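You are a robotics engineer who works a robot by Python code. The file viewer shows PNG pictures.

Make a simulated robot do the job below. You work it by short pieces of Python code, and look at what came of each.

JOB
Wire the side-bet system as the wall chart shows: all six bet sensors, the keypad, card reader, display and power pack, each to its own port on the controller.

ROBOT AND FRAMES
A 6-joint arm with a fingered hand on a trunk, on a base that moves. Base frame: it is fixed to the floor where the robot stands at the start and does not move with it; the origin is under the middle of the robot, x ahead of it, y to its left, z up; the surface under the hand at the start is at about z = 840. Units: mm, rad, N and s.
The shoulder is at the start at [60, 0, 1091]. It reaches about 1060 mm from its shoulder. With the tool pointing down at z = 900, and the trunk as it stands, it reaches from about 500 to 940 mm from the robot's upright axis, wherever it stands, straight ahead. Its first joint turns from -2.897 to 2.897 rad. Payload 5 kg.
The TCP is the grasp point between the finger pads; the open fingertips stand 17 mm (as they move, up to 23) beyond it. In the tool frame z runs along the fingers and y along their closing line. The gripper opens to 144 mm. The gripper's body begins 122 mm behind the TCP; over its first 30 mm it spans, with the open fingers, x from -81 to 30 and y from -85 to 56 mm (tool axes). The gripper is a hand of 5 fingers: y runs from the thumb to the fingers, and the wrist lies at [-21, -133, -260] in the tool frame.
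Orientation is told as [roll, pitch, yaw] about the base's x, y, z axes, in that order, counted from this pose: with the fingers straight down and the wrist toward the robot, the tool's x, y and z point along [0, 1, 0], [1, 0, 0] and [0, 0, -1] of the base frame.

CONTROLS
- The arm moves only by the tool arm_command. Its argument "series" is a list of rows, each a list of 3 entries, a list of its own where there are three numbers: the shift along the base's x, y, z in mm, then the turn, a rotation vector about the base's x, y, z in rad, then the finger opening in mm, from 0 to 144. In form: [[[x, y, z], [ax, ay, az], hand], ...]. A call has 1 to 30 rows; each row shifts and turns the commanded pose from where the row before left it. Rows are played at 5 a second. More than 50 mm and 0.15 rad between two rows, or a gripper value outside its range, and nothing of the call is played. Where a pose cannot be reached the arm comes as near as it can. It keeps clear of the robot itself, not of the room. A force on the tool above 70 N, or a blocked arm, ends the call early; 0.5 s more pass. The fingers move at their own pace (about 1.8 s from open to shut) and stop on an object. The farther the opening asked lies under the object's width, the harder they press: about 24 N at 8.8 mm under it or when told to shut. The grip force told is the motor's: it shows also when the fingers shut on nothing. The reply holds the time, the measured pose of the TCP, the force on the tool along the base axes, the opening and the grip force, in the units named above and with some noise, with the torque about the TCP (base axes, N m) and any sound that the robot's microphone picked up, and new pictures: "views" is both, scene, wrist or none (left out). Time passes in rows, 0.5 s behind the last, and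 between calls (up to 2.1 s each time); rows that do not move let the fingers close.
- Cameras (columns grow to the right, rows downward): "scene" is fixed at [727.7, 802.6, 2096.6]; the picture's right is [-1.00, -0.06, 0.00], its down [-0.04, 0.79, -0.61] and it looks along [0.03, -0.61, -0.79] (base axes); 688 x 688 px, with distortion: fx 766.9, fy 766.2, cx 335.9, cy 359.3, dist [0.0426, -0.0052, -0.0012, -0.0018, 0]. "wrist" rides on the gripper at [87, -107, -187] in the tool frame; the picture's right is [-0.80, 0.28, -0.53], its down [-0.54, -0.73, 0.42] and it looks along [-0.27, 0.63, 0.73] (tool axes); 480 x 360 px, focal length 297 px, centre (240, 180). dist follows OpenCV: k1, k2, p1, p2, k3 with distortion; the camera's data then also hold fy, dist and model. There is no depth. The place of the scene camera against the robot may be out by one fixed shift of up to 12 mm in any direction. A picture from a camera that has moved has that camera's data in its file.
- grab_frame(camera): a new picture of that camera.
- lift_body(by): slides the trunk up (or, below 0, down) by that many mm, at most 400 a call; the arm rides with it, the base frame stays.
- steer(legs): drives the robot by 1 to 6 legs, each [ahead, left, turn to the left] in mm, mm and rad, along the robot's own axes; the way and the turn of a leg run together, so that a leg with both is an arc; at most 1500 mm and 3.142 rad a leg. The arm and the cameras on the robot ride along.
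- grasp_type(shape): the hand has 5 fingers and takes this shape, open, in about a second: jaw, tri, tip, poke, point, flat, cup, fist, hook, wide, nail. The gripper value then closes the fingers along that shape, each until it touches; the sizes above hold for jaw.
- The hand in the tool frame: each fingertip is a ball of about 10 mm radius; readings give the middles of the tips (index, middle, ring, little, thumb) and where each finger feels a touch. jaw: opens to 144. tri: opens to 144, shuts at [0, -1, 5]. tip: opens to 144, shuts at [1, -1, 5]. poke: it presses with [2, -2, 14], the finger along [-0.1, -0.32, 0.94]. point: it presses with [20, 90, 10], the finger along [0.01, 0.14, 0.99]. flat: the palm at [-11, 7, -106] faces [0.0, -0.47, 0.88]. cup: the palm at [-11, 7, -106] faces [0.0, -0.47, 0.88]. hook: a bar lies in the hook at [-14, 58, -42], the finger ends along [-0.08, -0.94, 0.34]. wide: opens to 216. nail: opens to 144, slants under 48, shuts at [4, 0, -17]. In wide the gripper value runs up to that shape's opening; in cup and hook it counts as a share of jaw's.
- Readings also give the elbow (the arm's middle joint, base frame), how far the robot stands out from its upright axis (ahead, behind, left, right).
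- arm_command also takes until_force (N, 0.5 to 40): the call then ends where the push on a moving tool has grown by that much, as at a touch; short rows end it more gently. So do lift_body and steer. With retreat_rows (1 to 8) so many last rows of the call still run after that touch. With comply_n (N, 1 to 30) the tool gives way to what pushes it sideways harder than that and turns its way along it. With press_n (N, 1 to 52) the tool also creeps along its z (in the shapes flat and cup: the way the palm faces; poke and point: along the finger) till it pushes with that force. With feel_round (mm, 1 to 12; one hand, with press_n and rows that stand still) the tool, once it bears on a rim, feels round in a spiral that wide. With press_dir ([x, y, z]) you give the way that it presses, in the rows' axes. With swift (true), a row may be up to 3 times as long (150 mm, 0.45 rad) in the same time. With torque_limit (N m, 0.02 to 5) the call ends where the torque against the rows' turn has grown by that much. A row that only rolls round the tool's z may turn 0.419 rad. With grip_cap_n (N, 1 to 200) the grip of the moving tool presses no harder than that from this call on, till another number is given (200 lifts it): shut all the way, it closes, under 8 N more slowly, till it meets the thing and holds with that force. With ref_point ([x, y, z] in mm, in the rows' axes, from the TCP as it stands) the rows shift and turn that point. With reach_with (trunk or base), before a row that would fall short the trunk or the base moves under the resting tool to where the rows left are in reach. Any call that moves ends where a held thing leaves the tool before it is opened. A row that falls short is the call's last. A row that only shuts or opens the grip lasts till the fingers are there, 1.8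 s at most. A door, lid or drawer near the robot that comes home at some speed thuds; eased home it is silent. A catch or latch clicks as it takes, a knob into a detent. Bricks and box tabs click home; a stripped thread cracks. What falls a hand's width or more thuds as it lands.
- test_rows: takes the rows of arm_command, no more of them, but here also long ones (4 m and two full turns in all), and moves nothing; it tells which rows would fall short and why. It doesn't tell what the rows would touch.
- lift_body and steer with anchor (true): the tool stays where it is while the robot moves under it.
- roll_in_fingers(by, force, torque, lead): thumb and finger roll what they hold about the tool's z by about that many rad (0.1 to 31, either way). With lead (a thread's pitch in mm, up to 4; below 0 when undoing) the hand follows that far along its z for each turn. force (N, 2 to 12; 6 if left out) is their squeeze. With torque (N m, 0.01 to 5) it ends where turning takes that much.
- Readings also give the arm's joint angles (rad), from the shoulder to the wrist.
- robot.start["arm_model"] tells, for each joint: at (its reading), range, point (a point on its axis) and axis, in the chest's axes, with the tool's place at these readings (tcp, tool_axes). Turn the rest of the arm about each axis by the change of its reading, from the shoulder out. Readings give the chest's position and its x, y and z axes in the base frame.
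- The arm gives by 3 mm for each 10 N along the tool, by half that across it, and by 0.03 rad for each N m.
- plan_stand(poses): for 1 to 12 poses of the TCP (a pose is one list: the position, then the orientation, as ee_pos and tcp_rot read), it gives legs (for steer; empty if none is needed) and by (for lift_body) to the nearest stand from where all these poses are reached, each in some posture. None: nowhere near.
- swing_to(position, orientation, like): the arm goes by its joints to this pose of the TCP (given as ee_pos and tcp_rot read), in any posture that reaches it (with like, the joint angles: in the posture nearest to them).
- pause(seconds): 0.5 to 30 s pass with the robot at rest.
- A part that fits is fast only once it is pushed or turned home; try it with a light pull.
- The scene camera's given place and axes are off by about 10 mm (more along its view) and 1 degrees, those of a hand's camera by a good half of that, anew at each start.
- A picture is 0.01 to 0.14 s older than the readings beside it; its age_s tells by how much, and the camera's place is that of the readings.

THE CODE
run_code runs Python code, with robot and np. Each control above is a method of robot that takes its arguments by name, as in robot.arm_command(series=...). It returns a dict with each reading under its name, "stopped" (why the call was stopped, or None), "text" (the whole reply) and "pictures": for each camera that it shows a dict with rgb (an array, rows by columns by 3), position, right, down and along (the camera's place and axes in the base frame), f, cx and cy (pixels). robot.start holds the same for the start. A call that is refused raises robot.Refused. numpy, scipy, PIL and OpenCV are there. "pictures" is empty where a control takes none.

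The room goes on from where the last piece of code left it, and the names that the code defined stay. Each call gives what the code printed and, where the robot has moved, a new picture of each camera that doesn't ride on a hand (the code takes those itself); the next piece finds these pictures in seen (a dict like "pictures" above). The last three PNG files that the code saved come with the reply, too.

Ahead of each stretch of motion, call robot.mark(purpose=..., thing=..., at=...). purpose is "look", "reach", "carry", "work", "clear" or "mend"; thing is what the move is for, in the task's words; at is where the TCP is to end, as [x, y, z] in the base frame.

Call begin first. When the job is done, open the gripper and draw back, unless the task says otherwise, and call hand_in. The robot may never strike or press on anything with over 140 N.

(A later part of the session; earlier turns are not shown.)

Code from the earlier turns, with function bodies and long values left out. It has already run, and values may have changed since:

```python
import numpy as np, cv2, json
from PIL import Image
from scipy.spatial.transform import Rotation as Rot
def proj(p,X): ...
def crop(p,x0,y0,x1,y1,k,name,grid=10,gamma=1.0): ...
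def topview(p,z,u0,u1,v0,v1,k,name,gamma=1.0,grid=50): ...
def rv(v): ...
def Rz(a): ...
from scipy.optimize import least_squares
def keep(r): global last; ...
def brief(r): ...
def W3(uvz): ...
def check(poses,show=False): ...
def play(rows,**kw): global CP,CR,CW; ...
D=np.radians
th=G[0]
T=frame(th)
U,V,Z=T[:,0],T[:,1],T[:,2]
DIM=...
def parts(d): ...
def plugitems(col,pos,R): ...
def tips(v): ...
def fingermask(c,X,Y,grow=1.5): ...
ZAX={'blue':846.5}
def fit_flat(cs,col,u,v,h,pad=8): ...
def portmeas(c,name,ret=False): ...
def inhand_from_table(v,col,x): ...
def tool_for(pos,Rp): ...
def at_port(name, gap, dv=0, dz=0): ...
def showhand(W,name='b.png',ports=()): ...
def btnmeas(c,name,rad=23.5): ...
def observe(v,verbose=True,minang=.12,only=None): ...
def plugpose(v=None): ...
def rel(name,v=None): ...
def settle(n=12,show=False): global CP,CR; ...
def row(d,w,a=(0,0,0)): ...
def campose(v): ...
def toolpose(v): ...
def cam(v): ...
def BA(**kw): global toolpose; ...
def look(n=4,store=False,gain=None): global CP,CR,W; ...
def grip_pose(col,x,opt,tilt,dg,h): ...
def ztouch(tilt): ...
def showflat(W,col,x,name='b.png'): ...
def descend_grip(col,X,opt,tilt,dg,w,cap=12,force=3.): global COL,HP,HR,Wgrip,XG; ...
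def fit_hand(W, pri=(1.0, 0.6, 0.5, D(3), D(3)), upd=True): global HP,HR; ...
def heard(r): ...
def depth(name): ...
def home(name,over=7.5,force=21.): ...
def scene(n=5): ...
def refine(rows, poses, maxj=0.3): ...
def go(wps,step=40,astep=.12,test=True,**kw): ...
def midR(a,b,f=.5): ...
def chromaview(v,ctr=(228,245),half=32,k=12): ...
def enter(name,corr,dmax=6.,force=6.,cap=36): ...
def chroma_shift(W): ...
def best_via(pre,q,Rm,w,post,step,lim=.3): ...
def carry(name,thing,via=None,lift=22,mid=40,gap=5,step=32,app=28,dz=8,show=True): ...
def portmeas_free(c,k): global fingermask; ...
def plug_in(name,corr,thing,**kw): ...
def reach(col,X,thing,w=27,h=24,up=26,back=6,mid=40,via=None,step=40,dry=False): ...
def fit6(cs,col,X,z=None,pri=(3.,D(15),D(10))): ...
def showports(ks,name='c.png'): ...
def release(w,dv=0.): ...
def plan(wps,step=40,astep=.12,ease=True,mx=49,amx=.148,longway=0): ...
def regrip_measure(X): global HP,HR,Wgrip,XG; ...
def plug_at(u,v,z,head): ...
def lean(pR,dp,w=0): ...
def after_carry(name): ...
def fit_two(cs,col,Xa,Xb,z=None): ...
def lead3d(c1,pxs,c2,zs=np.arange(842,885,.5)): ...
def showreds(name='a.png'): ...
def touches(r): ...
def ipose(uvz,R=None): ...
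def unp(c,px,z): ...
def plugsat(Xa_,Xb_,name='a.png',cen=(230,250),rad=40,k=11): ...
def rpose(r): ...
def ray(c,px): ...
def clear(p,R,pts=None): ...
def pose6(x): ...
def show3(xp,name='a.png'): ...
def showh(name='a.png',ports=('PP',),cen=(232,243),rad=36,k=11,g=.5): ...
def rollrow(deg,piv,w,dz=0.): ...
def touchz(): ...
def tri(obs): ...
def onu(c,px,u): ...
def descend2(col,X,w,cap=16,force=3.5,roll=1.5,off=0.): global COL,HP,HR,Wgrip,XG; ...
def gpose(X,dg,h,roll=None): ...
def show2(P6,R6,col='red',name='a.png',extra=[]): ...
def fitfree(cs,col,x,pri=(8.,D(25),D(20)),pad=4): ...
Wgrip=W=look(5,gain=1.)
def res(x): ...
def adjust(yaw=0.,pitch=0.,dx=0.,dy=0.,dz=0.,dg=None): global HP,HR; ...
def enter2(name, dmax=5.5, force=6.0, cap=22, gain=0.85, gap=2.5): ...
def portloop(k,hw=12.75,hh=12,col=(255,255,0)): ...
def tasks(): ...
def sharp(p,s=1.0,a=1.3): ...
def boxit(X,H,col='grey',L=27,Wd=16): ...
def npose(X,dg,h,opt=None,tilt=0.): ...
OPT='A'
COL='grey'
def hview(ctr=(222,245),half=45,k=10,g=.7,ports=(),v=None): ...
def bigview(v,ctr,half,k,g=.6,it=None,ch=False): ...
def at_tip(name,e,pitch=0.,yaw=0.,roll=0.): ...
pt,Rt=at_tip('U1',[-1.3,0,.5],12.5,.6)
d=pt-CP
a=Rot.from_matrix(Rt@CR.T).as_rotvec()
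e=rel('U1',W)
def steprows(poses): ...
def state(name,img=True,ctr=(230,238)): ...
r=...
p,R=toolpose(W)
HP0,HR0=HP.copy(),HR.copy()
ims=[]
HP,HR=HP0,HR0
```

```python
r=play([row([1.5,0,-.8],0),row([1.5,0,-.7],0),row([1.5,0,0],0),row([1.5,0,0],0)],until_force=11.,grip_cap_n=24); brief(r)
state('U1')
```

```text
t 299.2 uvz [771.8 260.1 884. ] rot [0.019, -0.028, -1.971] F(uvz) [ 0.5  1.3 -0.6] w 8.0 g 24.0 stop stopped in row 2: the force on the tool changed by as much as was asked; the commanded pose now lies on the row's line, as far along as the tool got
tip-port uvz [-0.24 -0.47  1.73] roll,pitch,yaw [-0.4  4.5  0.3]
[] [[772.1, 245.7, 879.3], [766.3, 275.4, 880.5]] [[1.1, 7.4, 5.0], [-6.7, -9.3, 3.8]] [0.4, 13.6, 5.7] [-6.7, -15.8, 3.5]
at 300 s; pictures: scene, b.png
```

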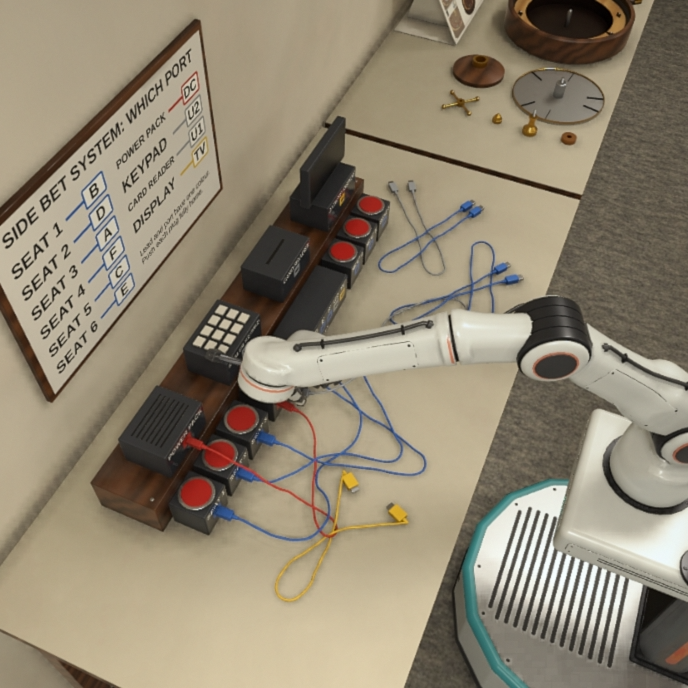

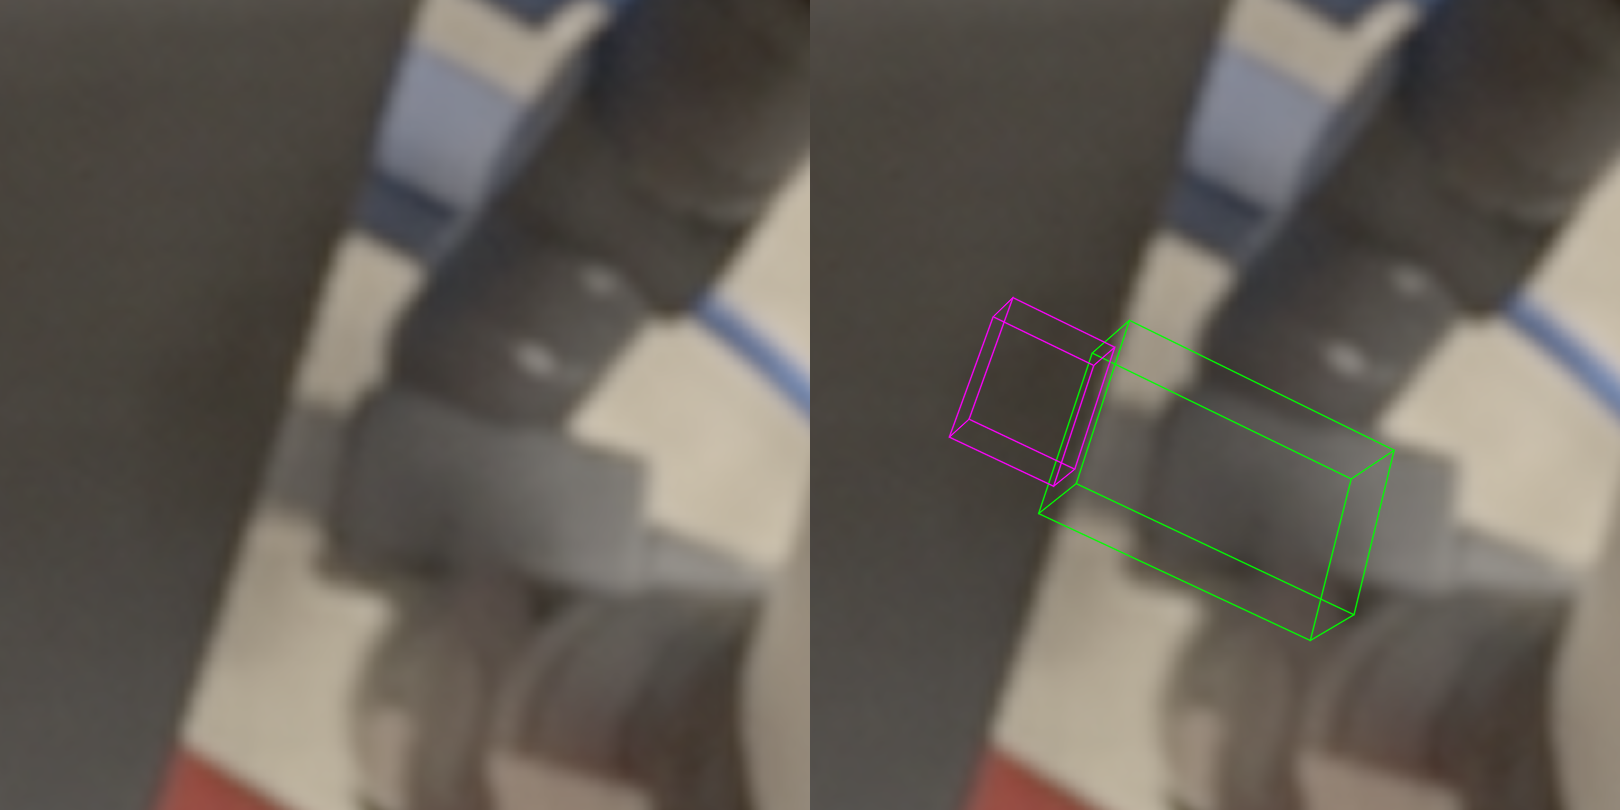

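```python
robot.mark(purpose="mend",thing="card reader lead's plug: back off for a better grip",at=(CP-U*30+Z*22).round().tolist())
r=play([row([-5,0,3],0),row([-12,-2,9],0),row([-13,-8,10],0)],grip_cap_n=11); brief(r)
look(8,gain=1.,store=True); print(W['read']['touch'],W['read']['fingertips'][0],W['read']['fingertips'][4])
Image.fromarray(hview(ctr=(232,242),half=40,k=10,g=.6)).save('a.png')
SC=scene(4); topview(SC,845,380,900,-480,560,1.5,'b.png',grid=50);
```

```text
t 300.7 uvz [742.5 249.4 908.2] rot [0.022, -0.017, -1.966] F(uvz) [ 0.3 -0.3  0.3] w 8.1 g 10.9 stop None
[[0.8, 5.8, 4.6], None, None, None, [-7.5, -9.3, 4.6]] [3.1, 11.7, 5.0] [-9.9, -17.1, 2.7]
at 301 s; pictures: scene, a.png, b.png
```

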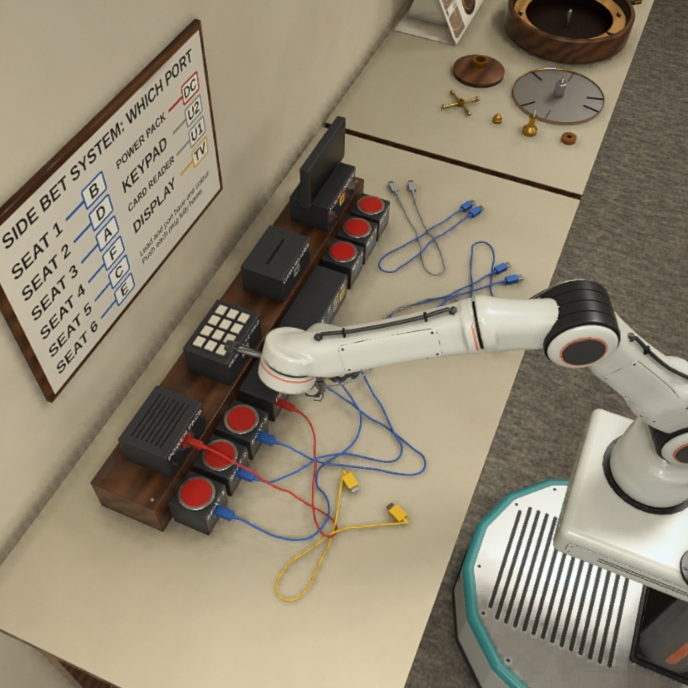

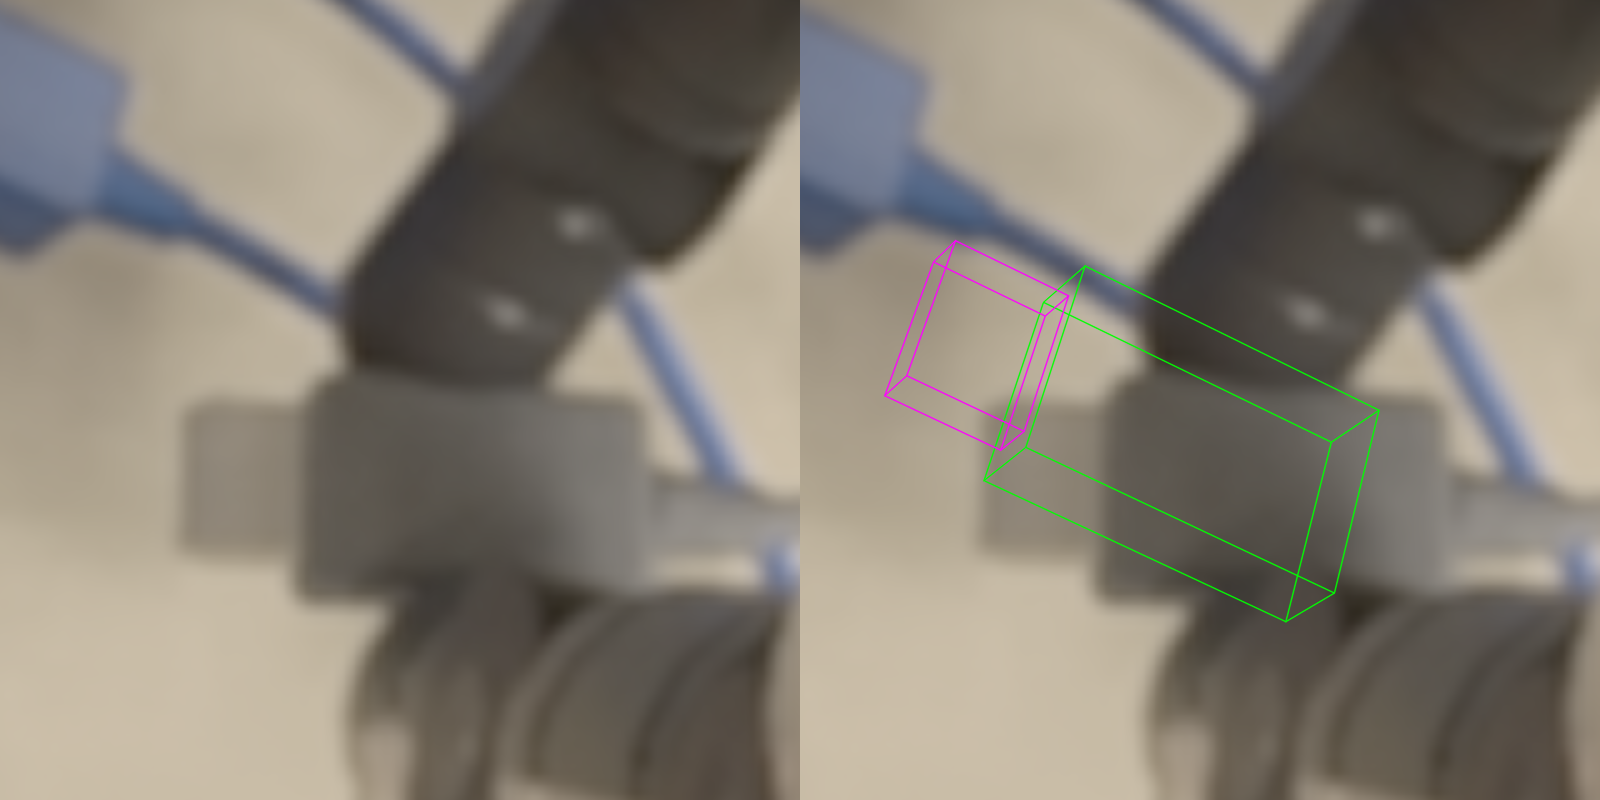

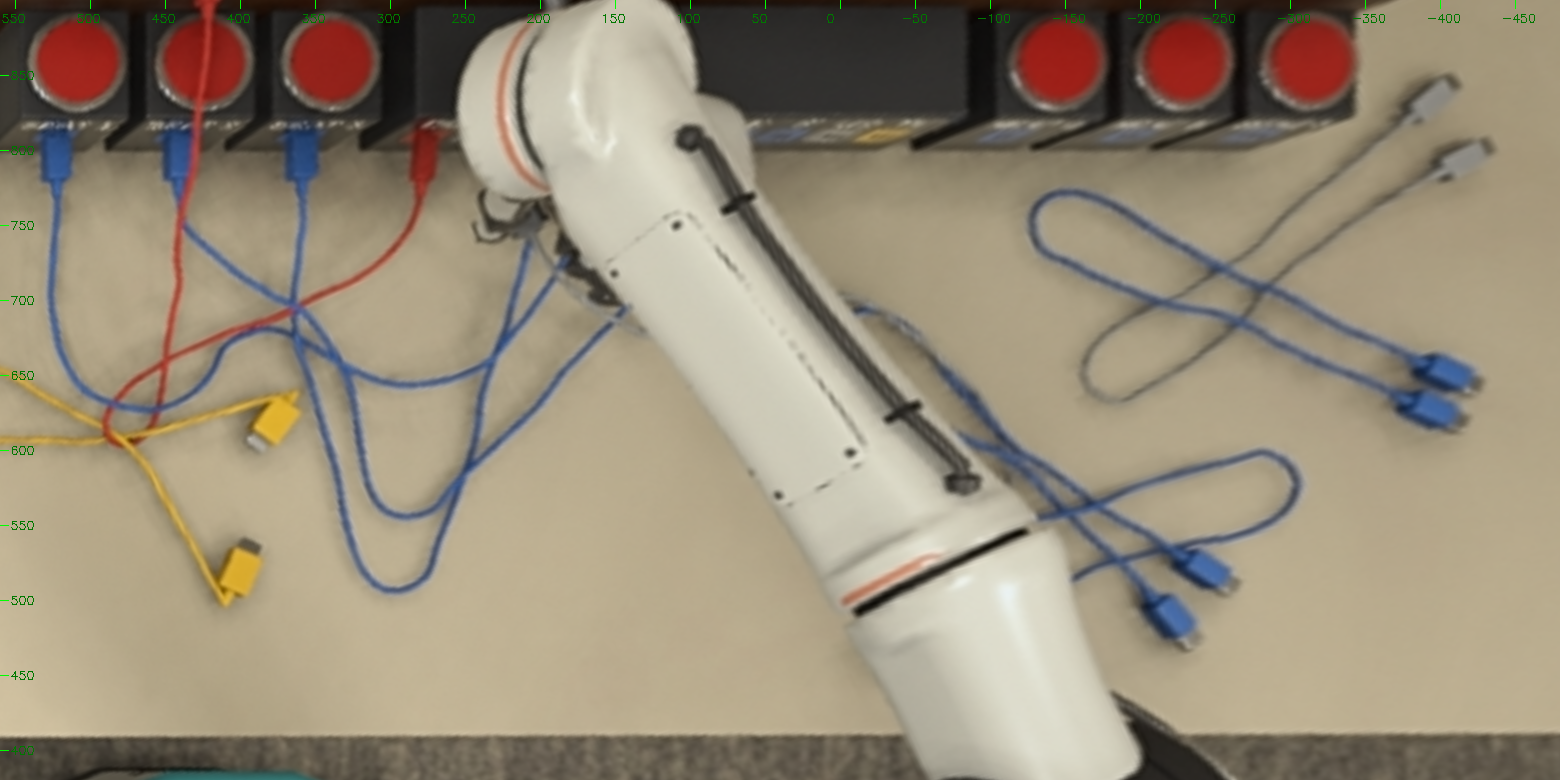

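```python
crop(W,0,0,480,360,3,'a.png',20,.7); crop(SC,330,200,560,420,5,'b.png',20,.8);
```

```text
at 301 s; pictures: a.png, b.png
```

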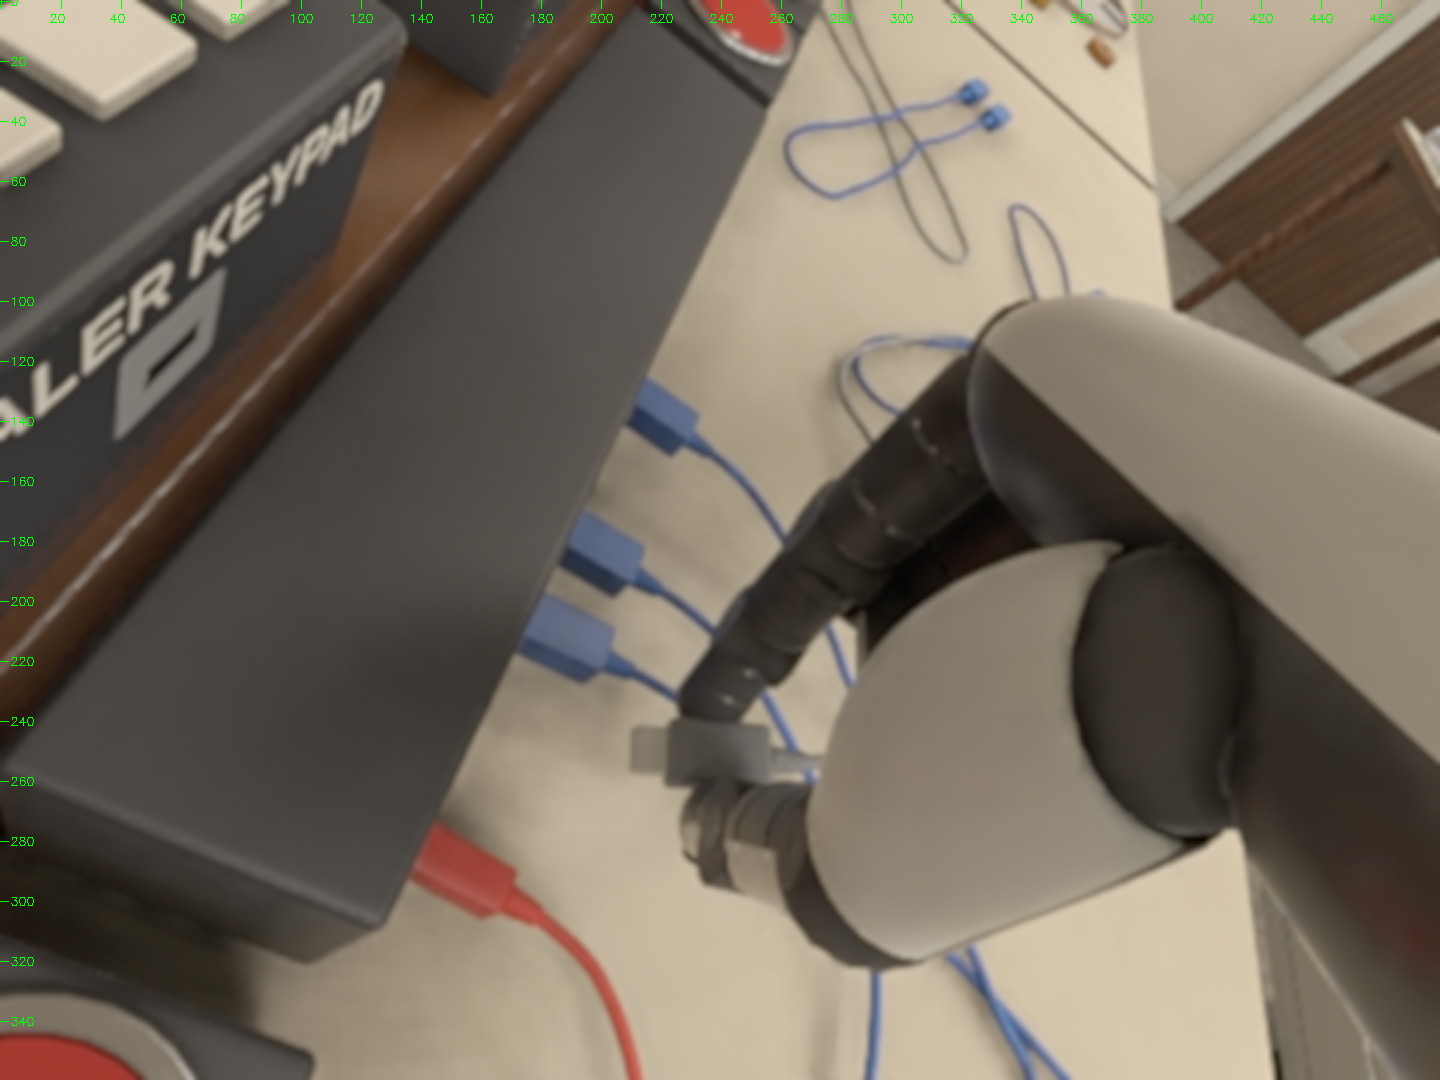

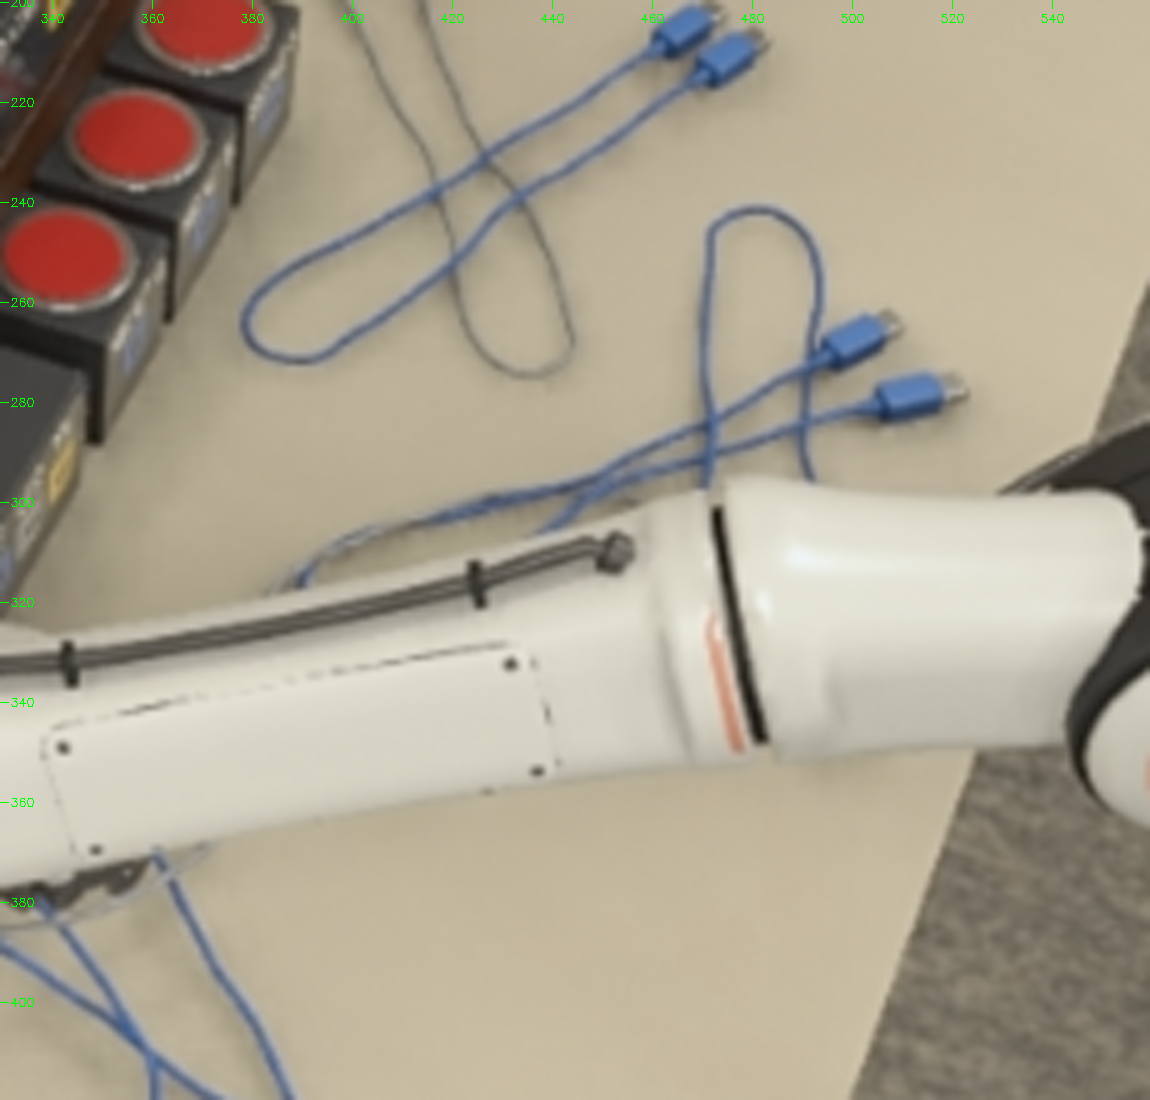

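```python
def fit_hand(v,obs,x0=None,zg=2.2,szg=1.5,sp=D(15),dg0=17,verbose=True,syaw=D(3)):
    # obs: list of (point in plug frame, pixel). pose of the plug in the tool frame, with the pads as a prior
    c=cam(v); p,R=toolpose(v); f=np.array(v['read']['fingertips'])[[0,4]]; ax=(f[0]-f[1]); ax/=np.linalg.norm(ax); mid=f.mean(0)+ax*1.0
    sg=1 if OPT=='A' else -1
    Rb=np.array([[sg,0,0],[0,-sg,0],[0,0,-1.]]).T
    def pose(x): return np.array(x[:3]),Rb@Rz(x[3])@rv([0,x[4],0])@rv([x[5],0,0])
    def res(x):
        P,Q=pose(x); q=proj(c,(np.array([o[0] for o in obs])@Q.T+P)@R.T+p); g=Q.T@(mid-P); a=Q.T@ax
        return np.r_[((q-np.array([o[1] for o in obs]))/.5).ravel(),g[1]/.5,(g[2]-zg)/szg,(g[0]+dg0)/8,a[0]/syaw,a[2]/D(4),x[4]/sp]
    s=least_squares(res,x0 if x0 is not None else np.r_[HP,0,0,0]); P,Q=pose(s.x); C=np.linalg.inv(s.jac.T@s.jac)
    if verbose: print('HP',P.round(1),'yaw,pitch,roll',np.degrees(s.x[3:]).round(1),'+-',np.degrees(np.sqrt(np.diag(C))[3:]).round(1),'grip at',(Q.T@(mid-P)).round(1),'res',np.round(s.fun,1))
    return P,Q
GC={'FF':[-.3,-7.7,3.9],'NF':[-.3,7.7,3.9],'FR':[-26.7,-7.7,3.9],'NR':[-26.7,7.7,3.9],'NFb':[-.3,7.7,-3.9],'tF':[9.8,-5.8,2.1],'tN':[9.8,5.8,2.1],'tNb':[9.8,5.8,-2.1]}
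Image.fromarray(np.hstack([bigview(W,(234,250),30,15),bigview(W,(234,250),30,15,ch=True)])).save('a.png')
```

```text
at 301 s; pictures: a.png
```

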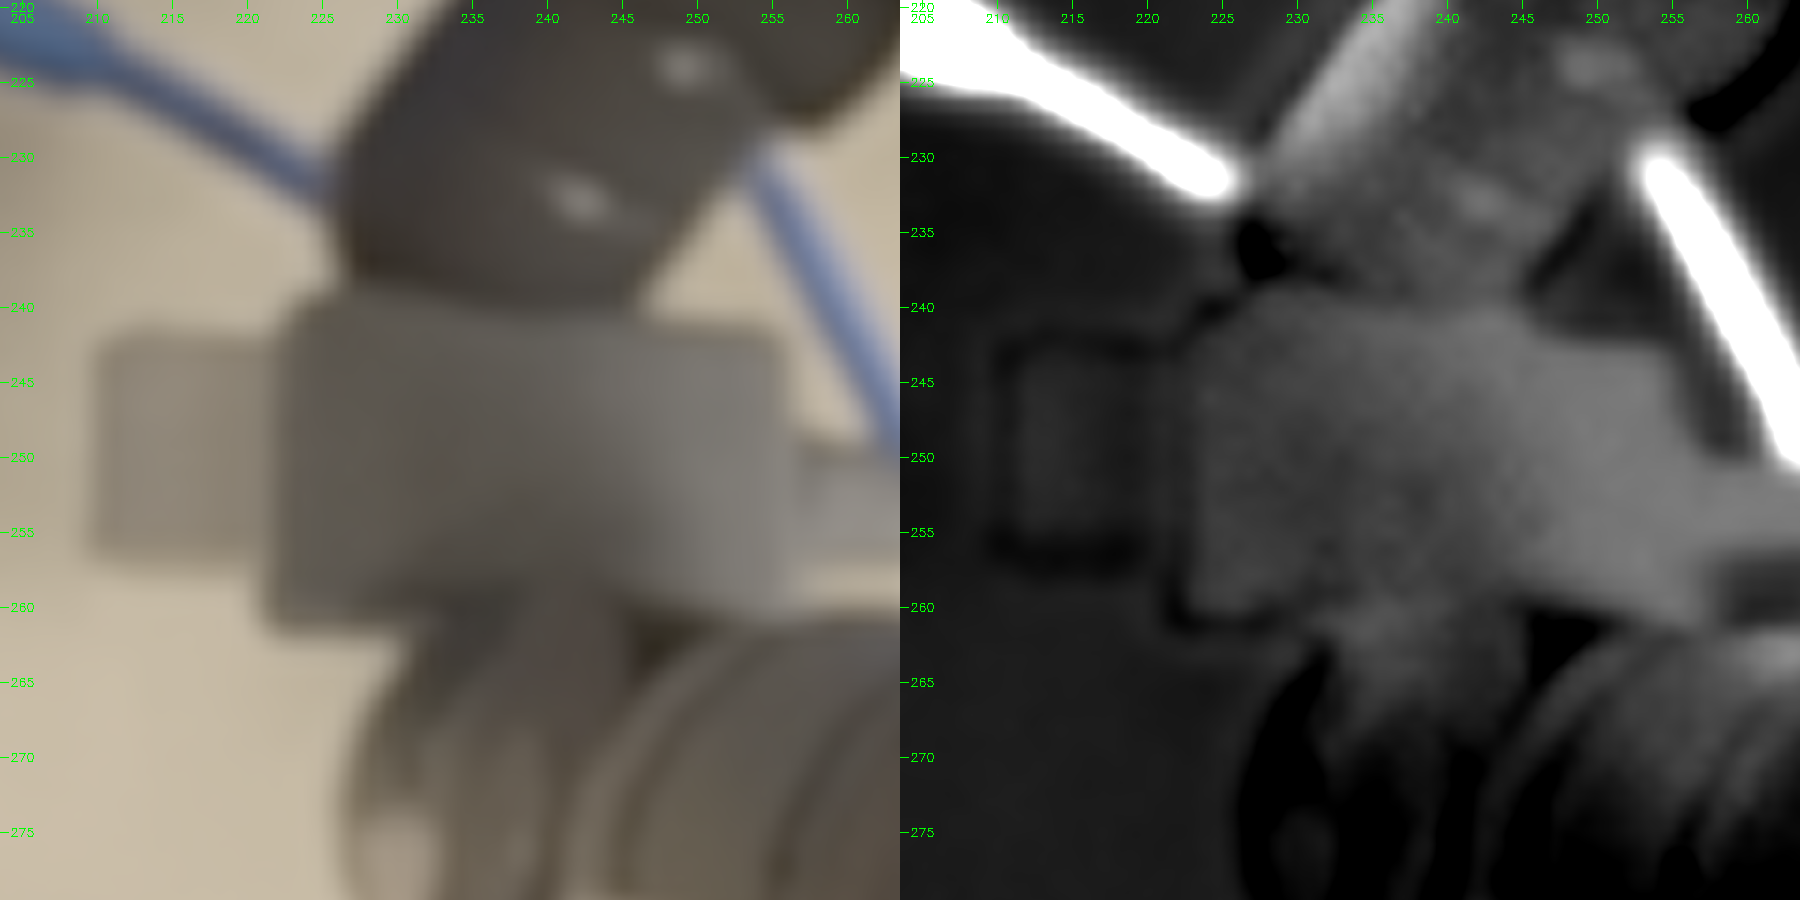

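```python
obs=[(GC['FR'],(255.5,241.4)),(GC['NR'],(256.6,260.6)),(GC['NFb'],(221.0,261.8)),(GC['FF'],(225.3,239.0)),(GC['tF'],(211.,241.6)),(GC['tNb'],(209.3,257.3))]
HP,HR=fit_hand(W,obs,x0=[8,-7,8,D(25),D(10),0],dg0=13)
p,R=toolpose(W); print('world ypr',np.degrees(Rot.from_matrix(Rz(-th)@R@HR).as_euler('ZYX')).round(1))
Image.fromarray(hview(ctr=(234,250),half=32,k=13,g=.6)).save('a.png')
```

```text
HP [ 8.4 -6.4  7.3] yaw,pitch,roll [23.2  8.4 -0. ] +- [0.9 2.  2.6] grip at [-12.7   0.3   1.6] res [-0.4  0.2  0.3  0.7  0.6 -0.4 -1.5 -0.1  0.6 -1.1  0.4  1.1  0.5 -0.4  0.   0.6 -1.   0.6]
world ypr [20.7  7.7 -1.4]
at 301 s; pictures: a.png
```

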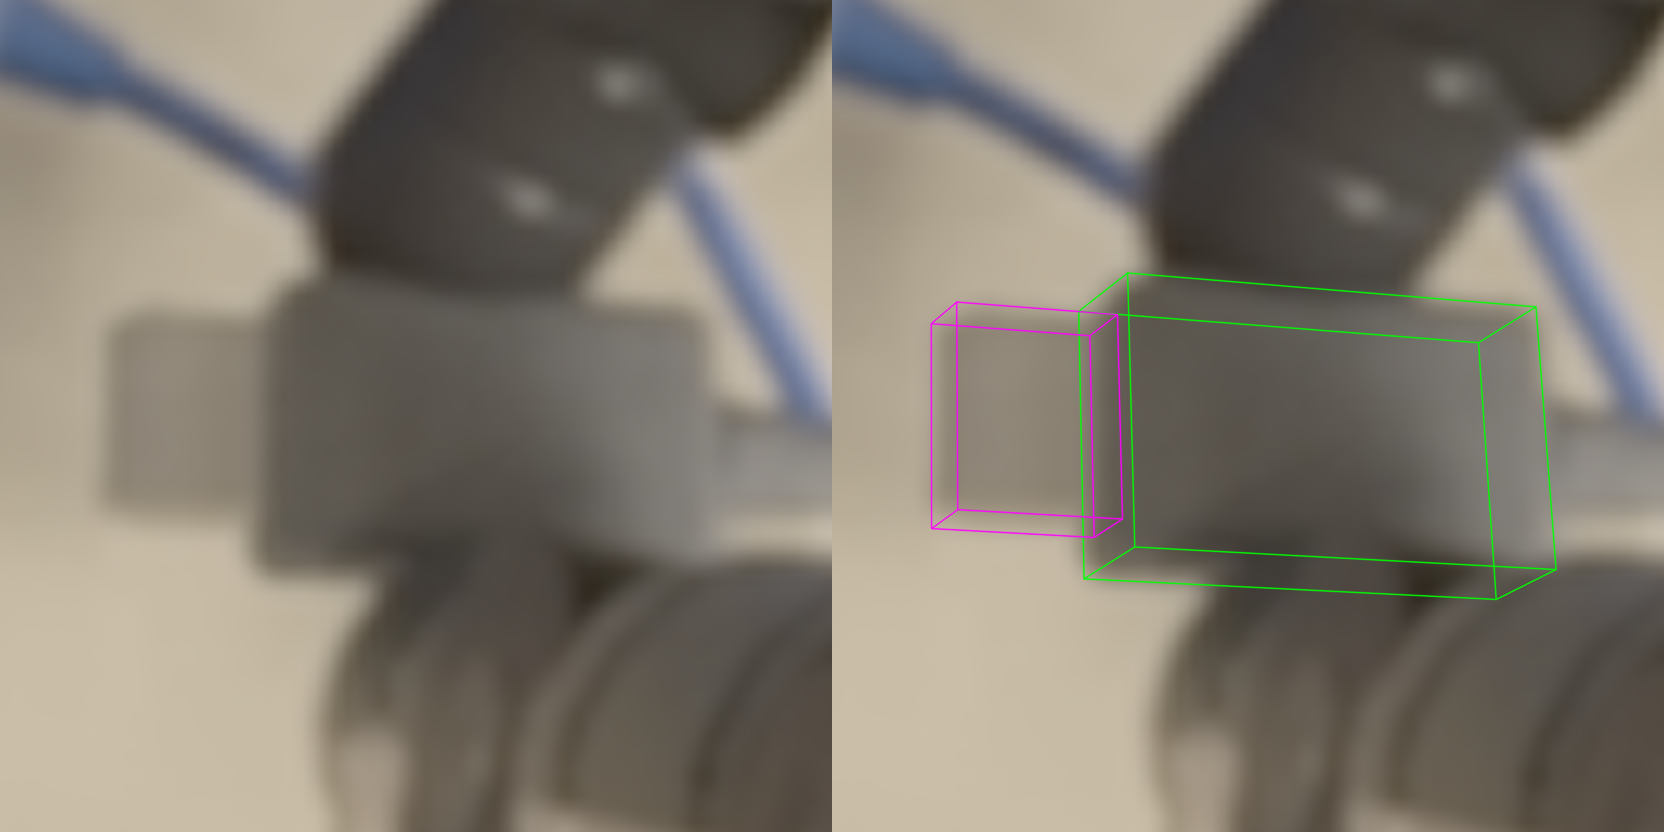

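```python
adjust(pitch=2.,dg=12.7)
pe,Re=plug_at(632,-22,882,88.)
robot.mark(purpose="mend",thing="card reader lead's plug, onto its twin for a new grip",at=pe.round().tolist())
wp=best_via([],W3([680,130,912]),midR(CR,Re),0,[(pe,Re,0)],36,.3)
r=go(wp,36); print(r['touch'],r['fingertips'][0],r['fingertips'][4])
look(6,gain=1.,store=True); crop(W,0,0,480,360,3,'a.png',20,.7)
SC=scene(4); topview(SC,845,400,800,-400,200,2.5,'b.png',grid=50);
```

```text
via (40, 40, 20) jump 0.39 end q [ 0.41  0.04  0.    2.13  0.2   0.47 -0.29]
t 304.7 uvz [632.4 -34.2 886.9] rot [0.169, 0.067, -0.795] F(uvz) [ 0.1 -0.5 -1.3] w 8.5 g 10.8 stop None
[[0.9, 5.6, 4.6], None, None, None, [-7.8, -8.5, 3.5]] [3.1, 11.7, 5.0] [-12.0, -16.8, 3.3]
at 305 s; pictures: scene, a.png, b.png
```

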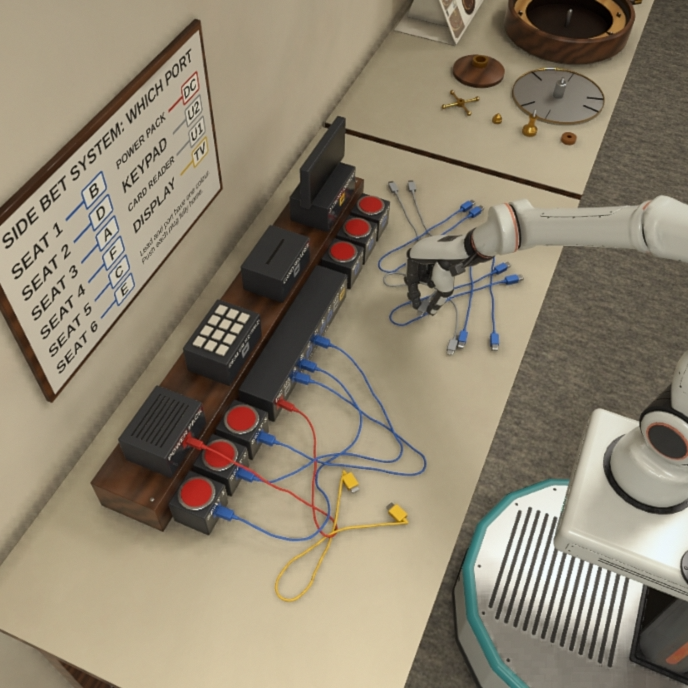

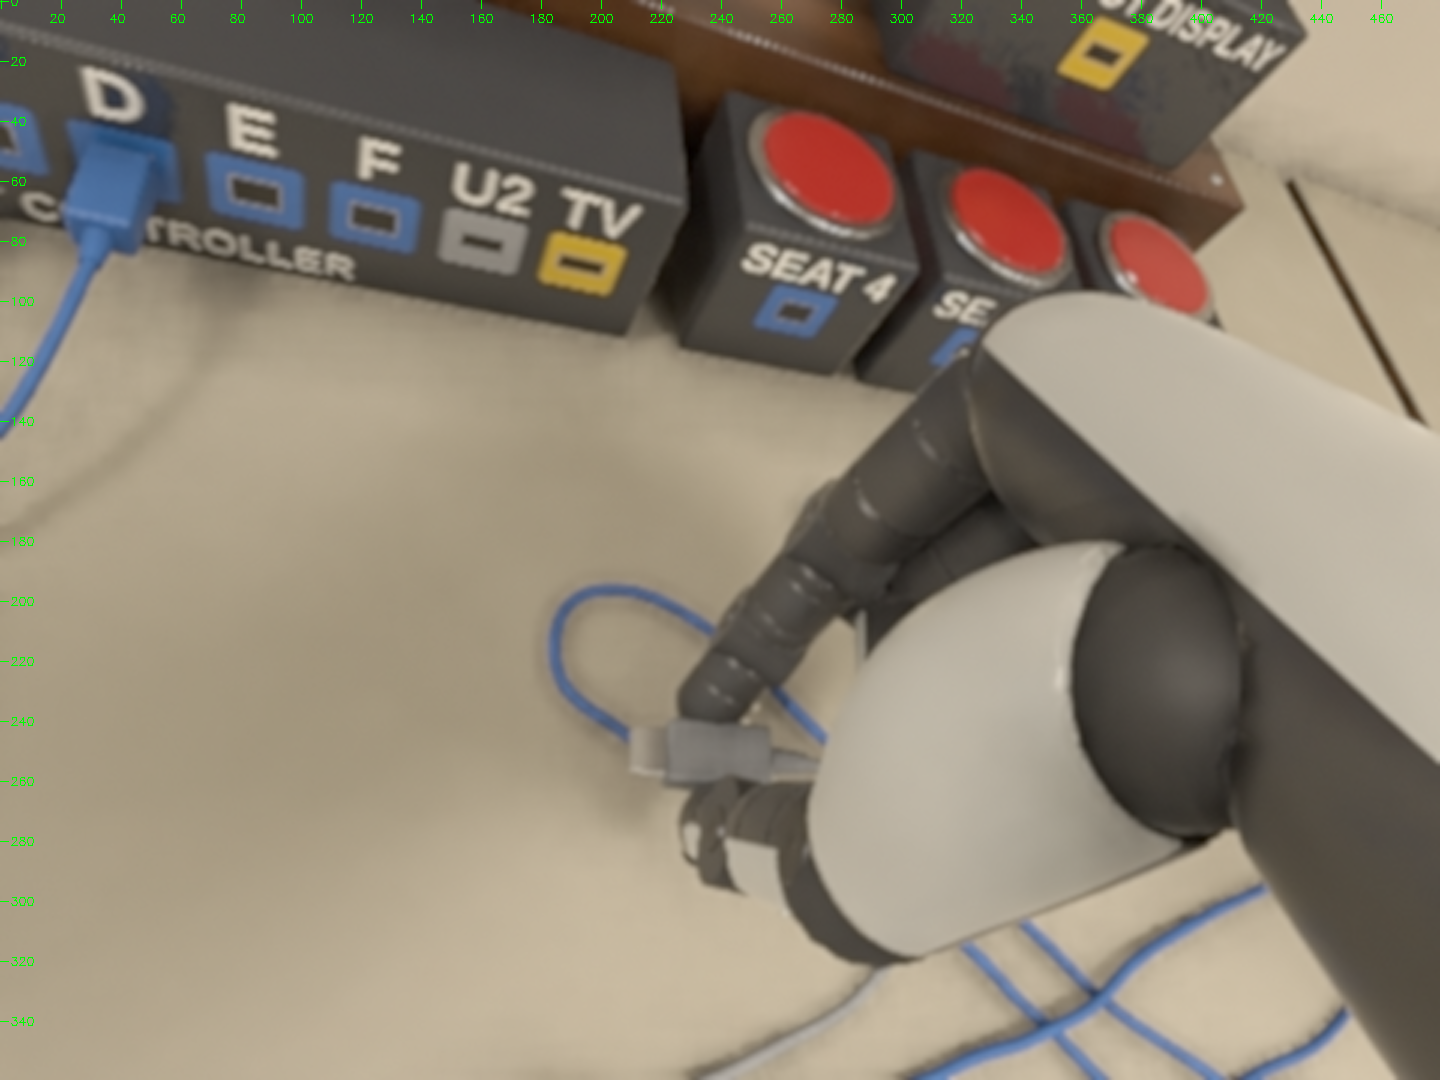

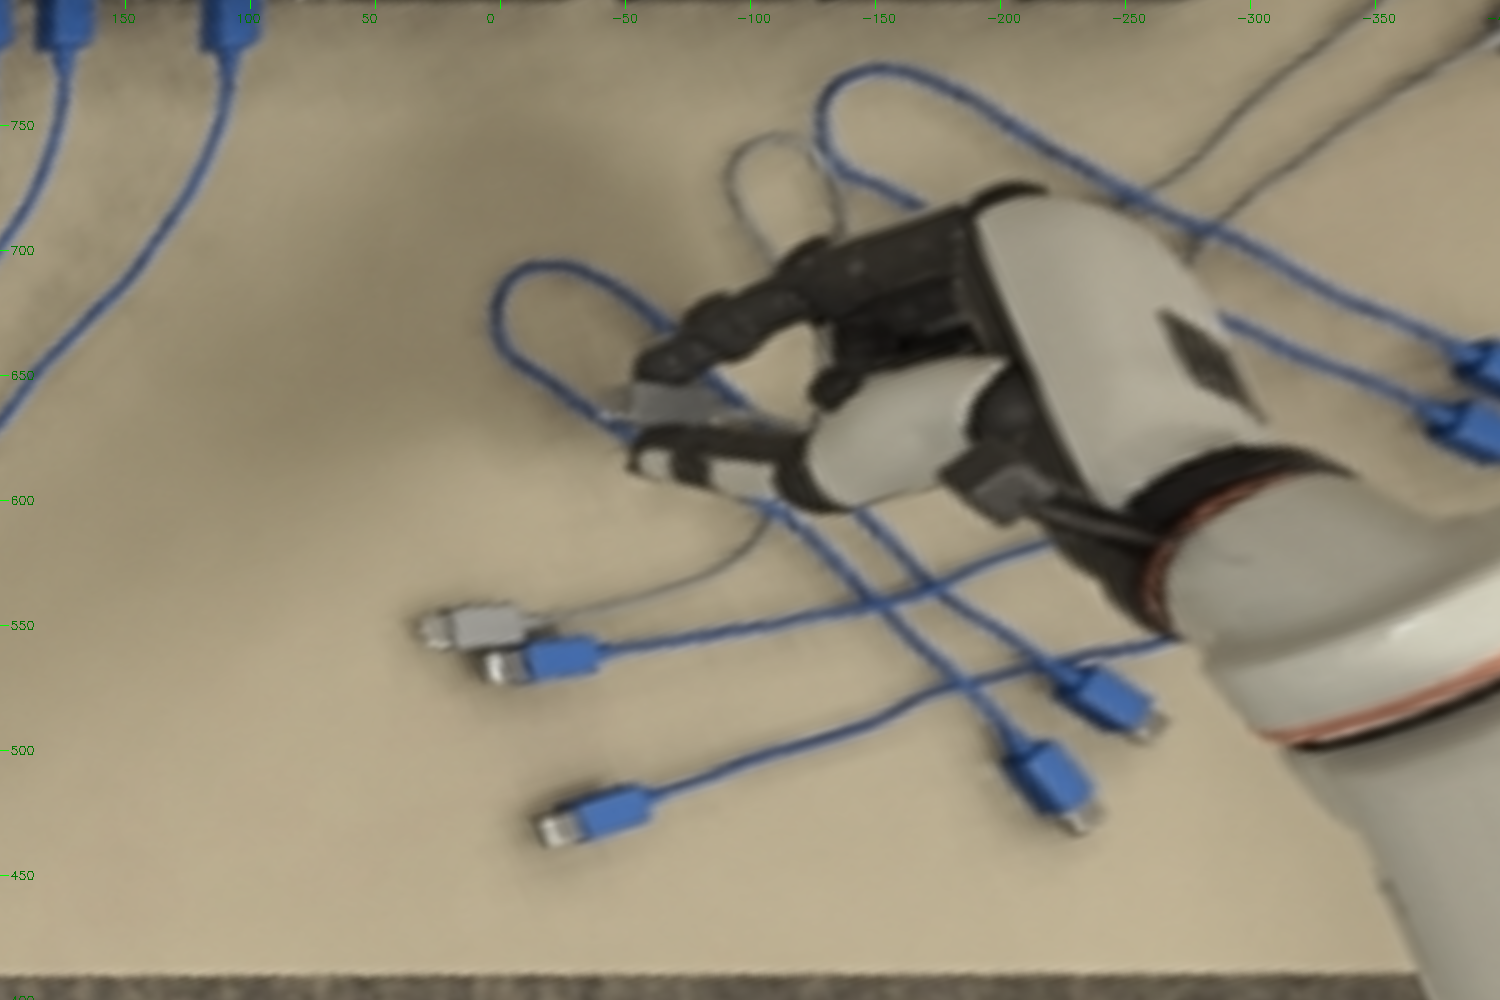

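```python
Xb=fit_flat([SC],'blue',536,-9,D(98)); print(Xb[:2],np.degrees(Xb[2]))
def over(Xb,dz,dyaw=0.,fwd=1.):
    h=Xb[2]+D(dyaw); cen=np.array([Xb[0]-(13.5-fwd)*np.cos(Xb[2]),Xb[1]-(13.5-fwd)*np.sin(Xb[2])])
    return plug_at(cen[0]+13.5*np.cos(h),cen[1]+13.5*np.sin(h),858.3+dz,np.degrees(h))
pe,Re=over(Xb,24,6.)
print(check(plan([(pe,Re,0)],25,.1)[1],True))
robot.mark(purpose="mend",thing="card reader lead's plug, onto a blue plug for a new grip",at=over(Xb,0,6.)[0].round().tolist())
```

```text
[534.315  -6.915] 97.3699788964571
[[ 0.43  0.01  2.17  0.26  0.47 -0.39]
 [ 0.46 -0.04  2.22  0.37  0.51 -0.59]
 [ 0.5  -0.08  2.27  0.44  0.56 -0.77]
 [ 0.54 -0.13  2.31  0.49  0.62 -0.93]
 [ 0.56 -0.15  2.34  0.5   0.65 -1.01]]
(np.float64(5.464467640295605e-05), np.float64(0.19819885083232958), array([ 0.561, -0.152,  0.   ,  2.335,  0.501,  0.655, -1.005]))
at 305 s; pictures: none, as the robot has not moved
```

```python
r=go([(pe,Re,0)],25,.1); print(r['touch'],r['fingertips'][0],r['fingertips'][4])
look(6,gain=1.,store=True); c=cam(W); p,R=toolpose(W)
Xb2=fit_flat([c],'blue',*Xb); print(Xb2[:2],np.degrees(Xb2[2]))
it=plugitems(COL,p+R@HP,R@HR)+[(k,P,(255,255,0)) for k,P,_ in plugitems('blue',W3([Xb[0],Xb[1],ZAX['blue']]),Rz(th+Xb[2]))]
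Image.fromarray(np.hstack([bigview(W,(222,258),50,9),bigview(W,(222,258),50,9,it=it)])).save('a.png'); print(ZAX)
```

```text
t 306.9 uvz [536.9 -15.8 888. ] rot [0.166, 0.073, -0.517] F(uvz) [ 0.9 -0.4 -0.2] w 8.5 g 11.0 stop None
[[-0.4, 7.1, 5.0], None, None, None, [-8.1, -8.2, 3.7]] [3.1, 11.7, 5.0] [-12.0, -16.8, 3.3]
[489.051  -1.097] 103.83893920557337
{'blue': 846.5, 'red': 846.7, 'grey': 844.0, 'yellow': 846.5}
at 307 s; pictures: scene, a.png
```

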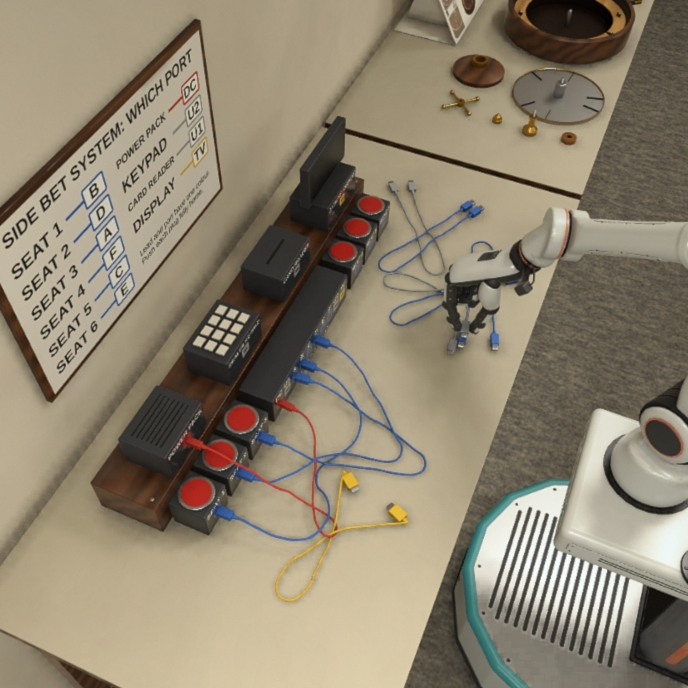

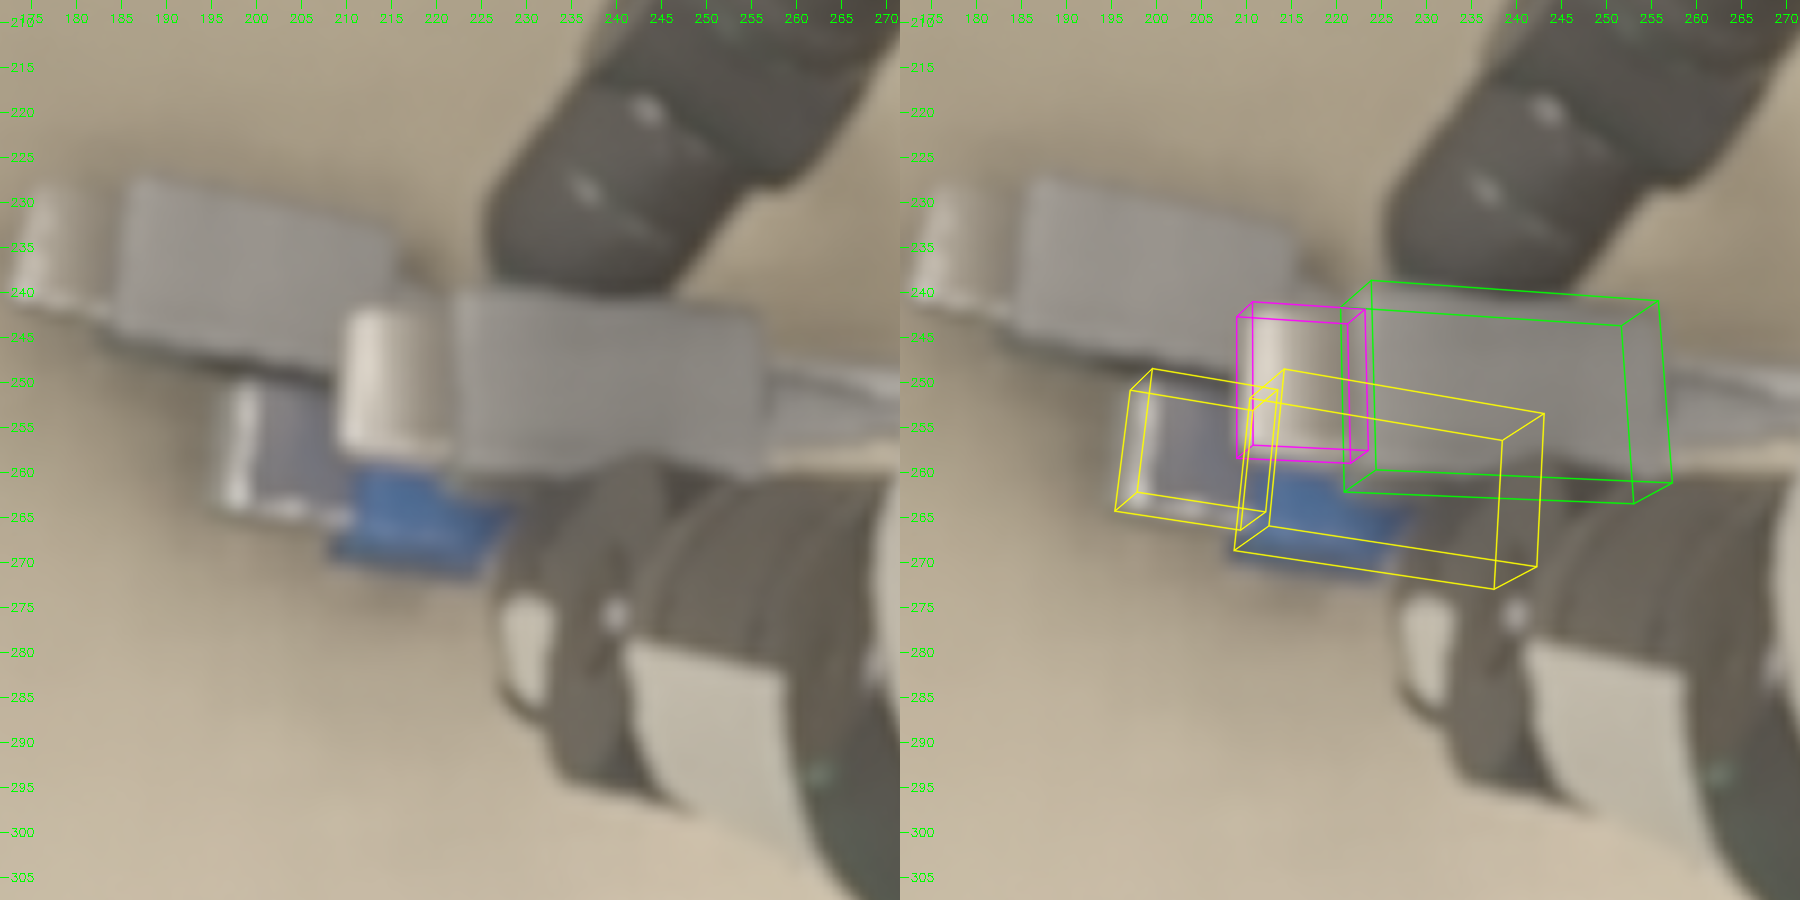

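```python
Xb=np.array([533.7,-6.7,D(97.4)])
adjust(yaw=.7,dg=12.7)
pe,Re=over(Xb,4,6.)
rows,_=plan([(pe,Re,0)],10,.1,ease=False)
r=play(rows+[row([0,0,-2.],0)]*5,until_force=1.8); brief(r)
look(6,gain=1.,store=True); p,R=toolpose(W); print('plug front',((p+R@HP)@T).round(1),'centre',((p+R@(HP-HR[:,0]*13.5))@T).round(1),(tips(W)@T).round(1).tolist(),touchz())
it=plugitems(COL,p+R@HP,R@HR)+[(k,P,(255,255,0)) for k,P,_ in plugitems('blue',W3([Xb[0],Xb[1],ZAX['blue']]),Rz(th+Xb[2]))]
Image.fromarray(np.hstack([bigview(W,(228,252),42,10),bigview(W,(228,252),42,10,it=it)])).save('a.png')
```

```text
t 309.0 uvz [538.1 -15.5 865.2] rot [0.167, 0.068, -0.53] F(uvz) [ 0.1 -0.1  1.6] w 8.6 g 10.8 stop stopped in row 5: the force on the tool changed by as much as was asked; the commanded pose now lies on the row's line, as far along as the tool got
plug front [532.9  -5.  860.1] centre [536.1 -18.1 860.1] [[549.9, -13.6, 860.7], [517.8, -21.7, 862.2]] [array([544.6, -14.9, 859.6]), array([526.7, -20.7, 861.4])]
at 309 s; pictures: scene, a.png
```

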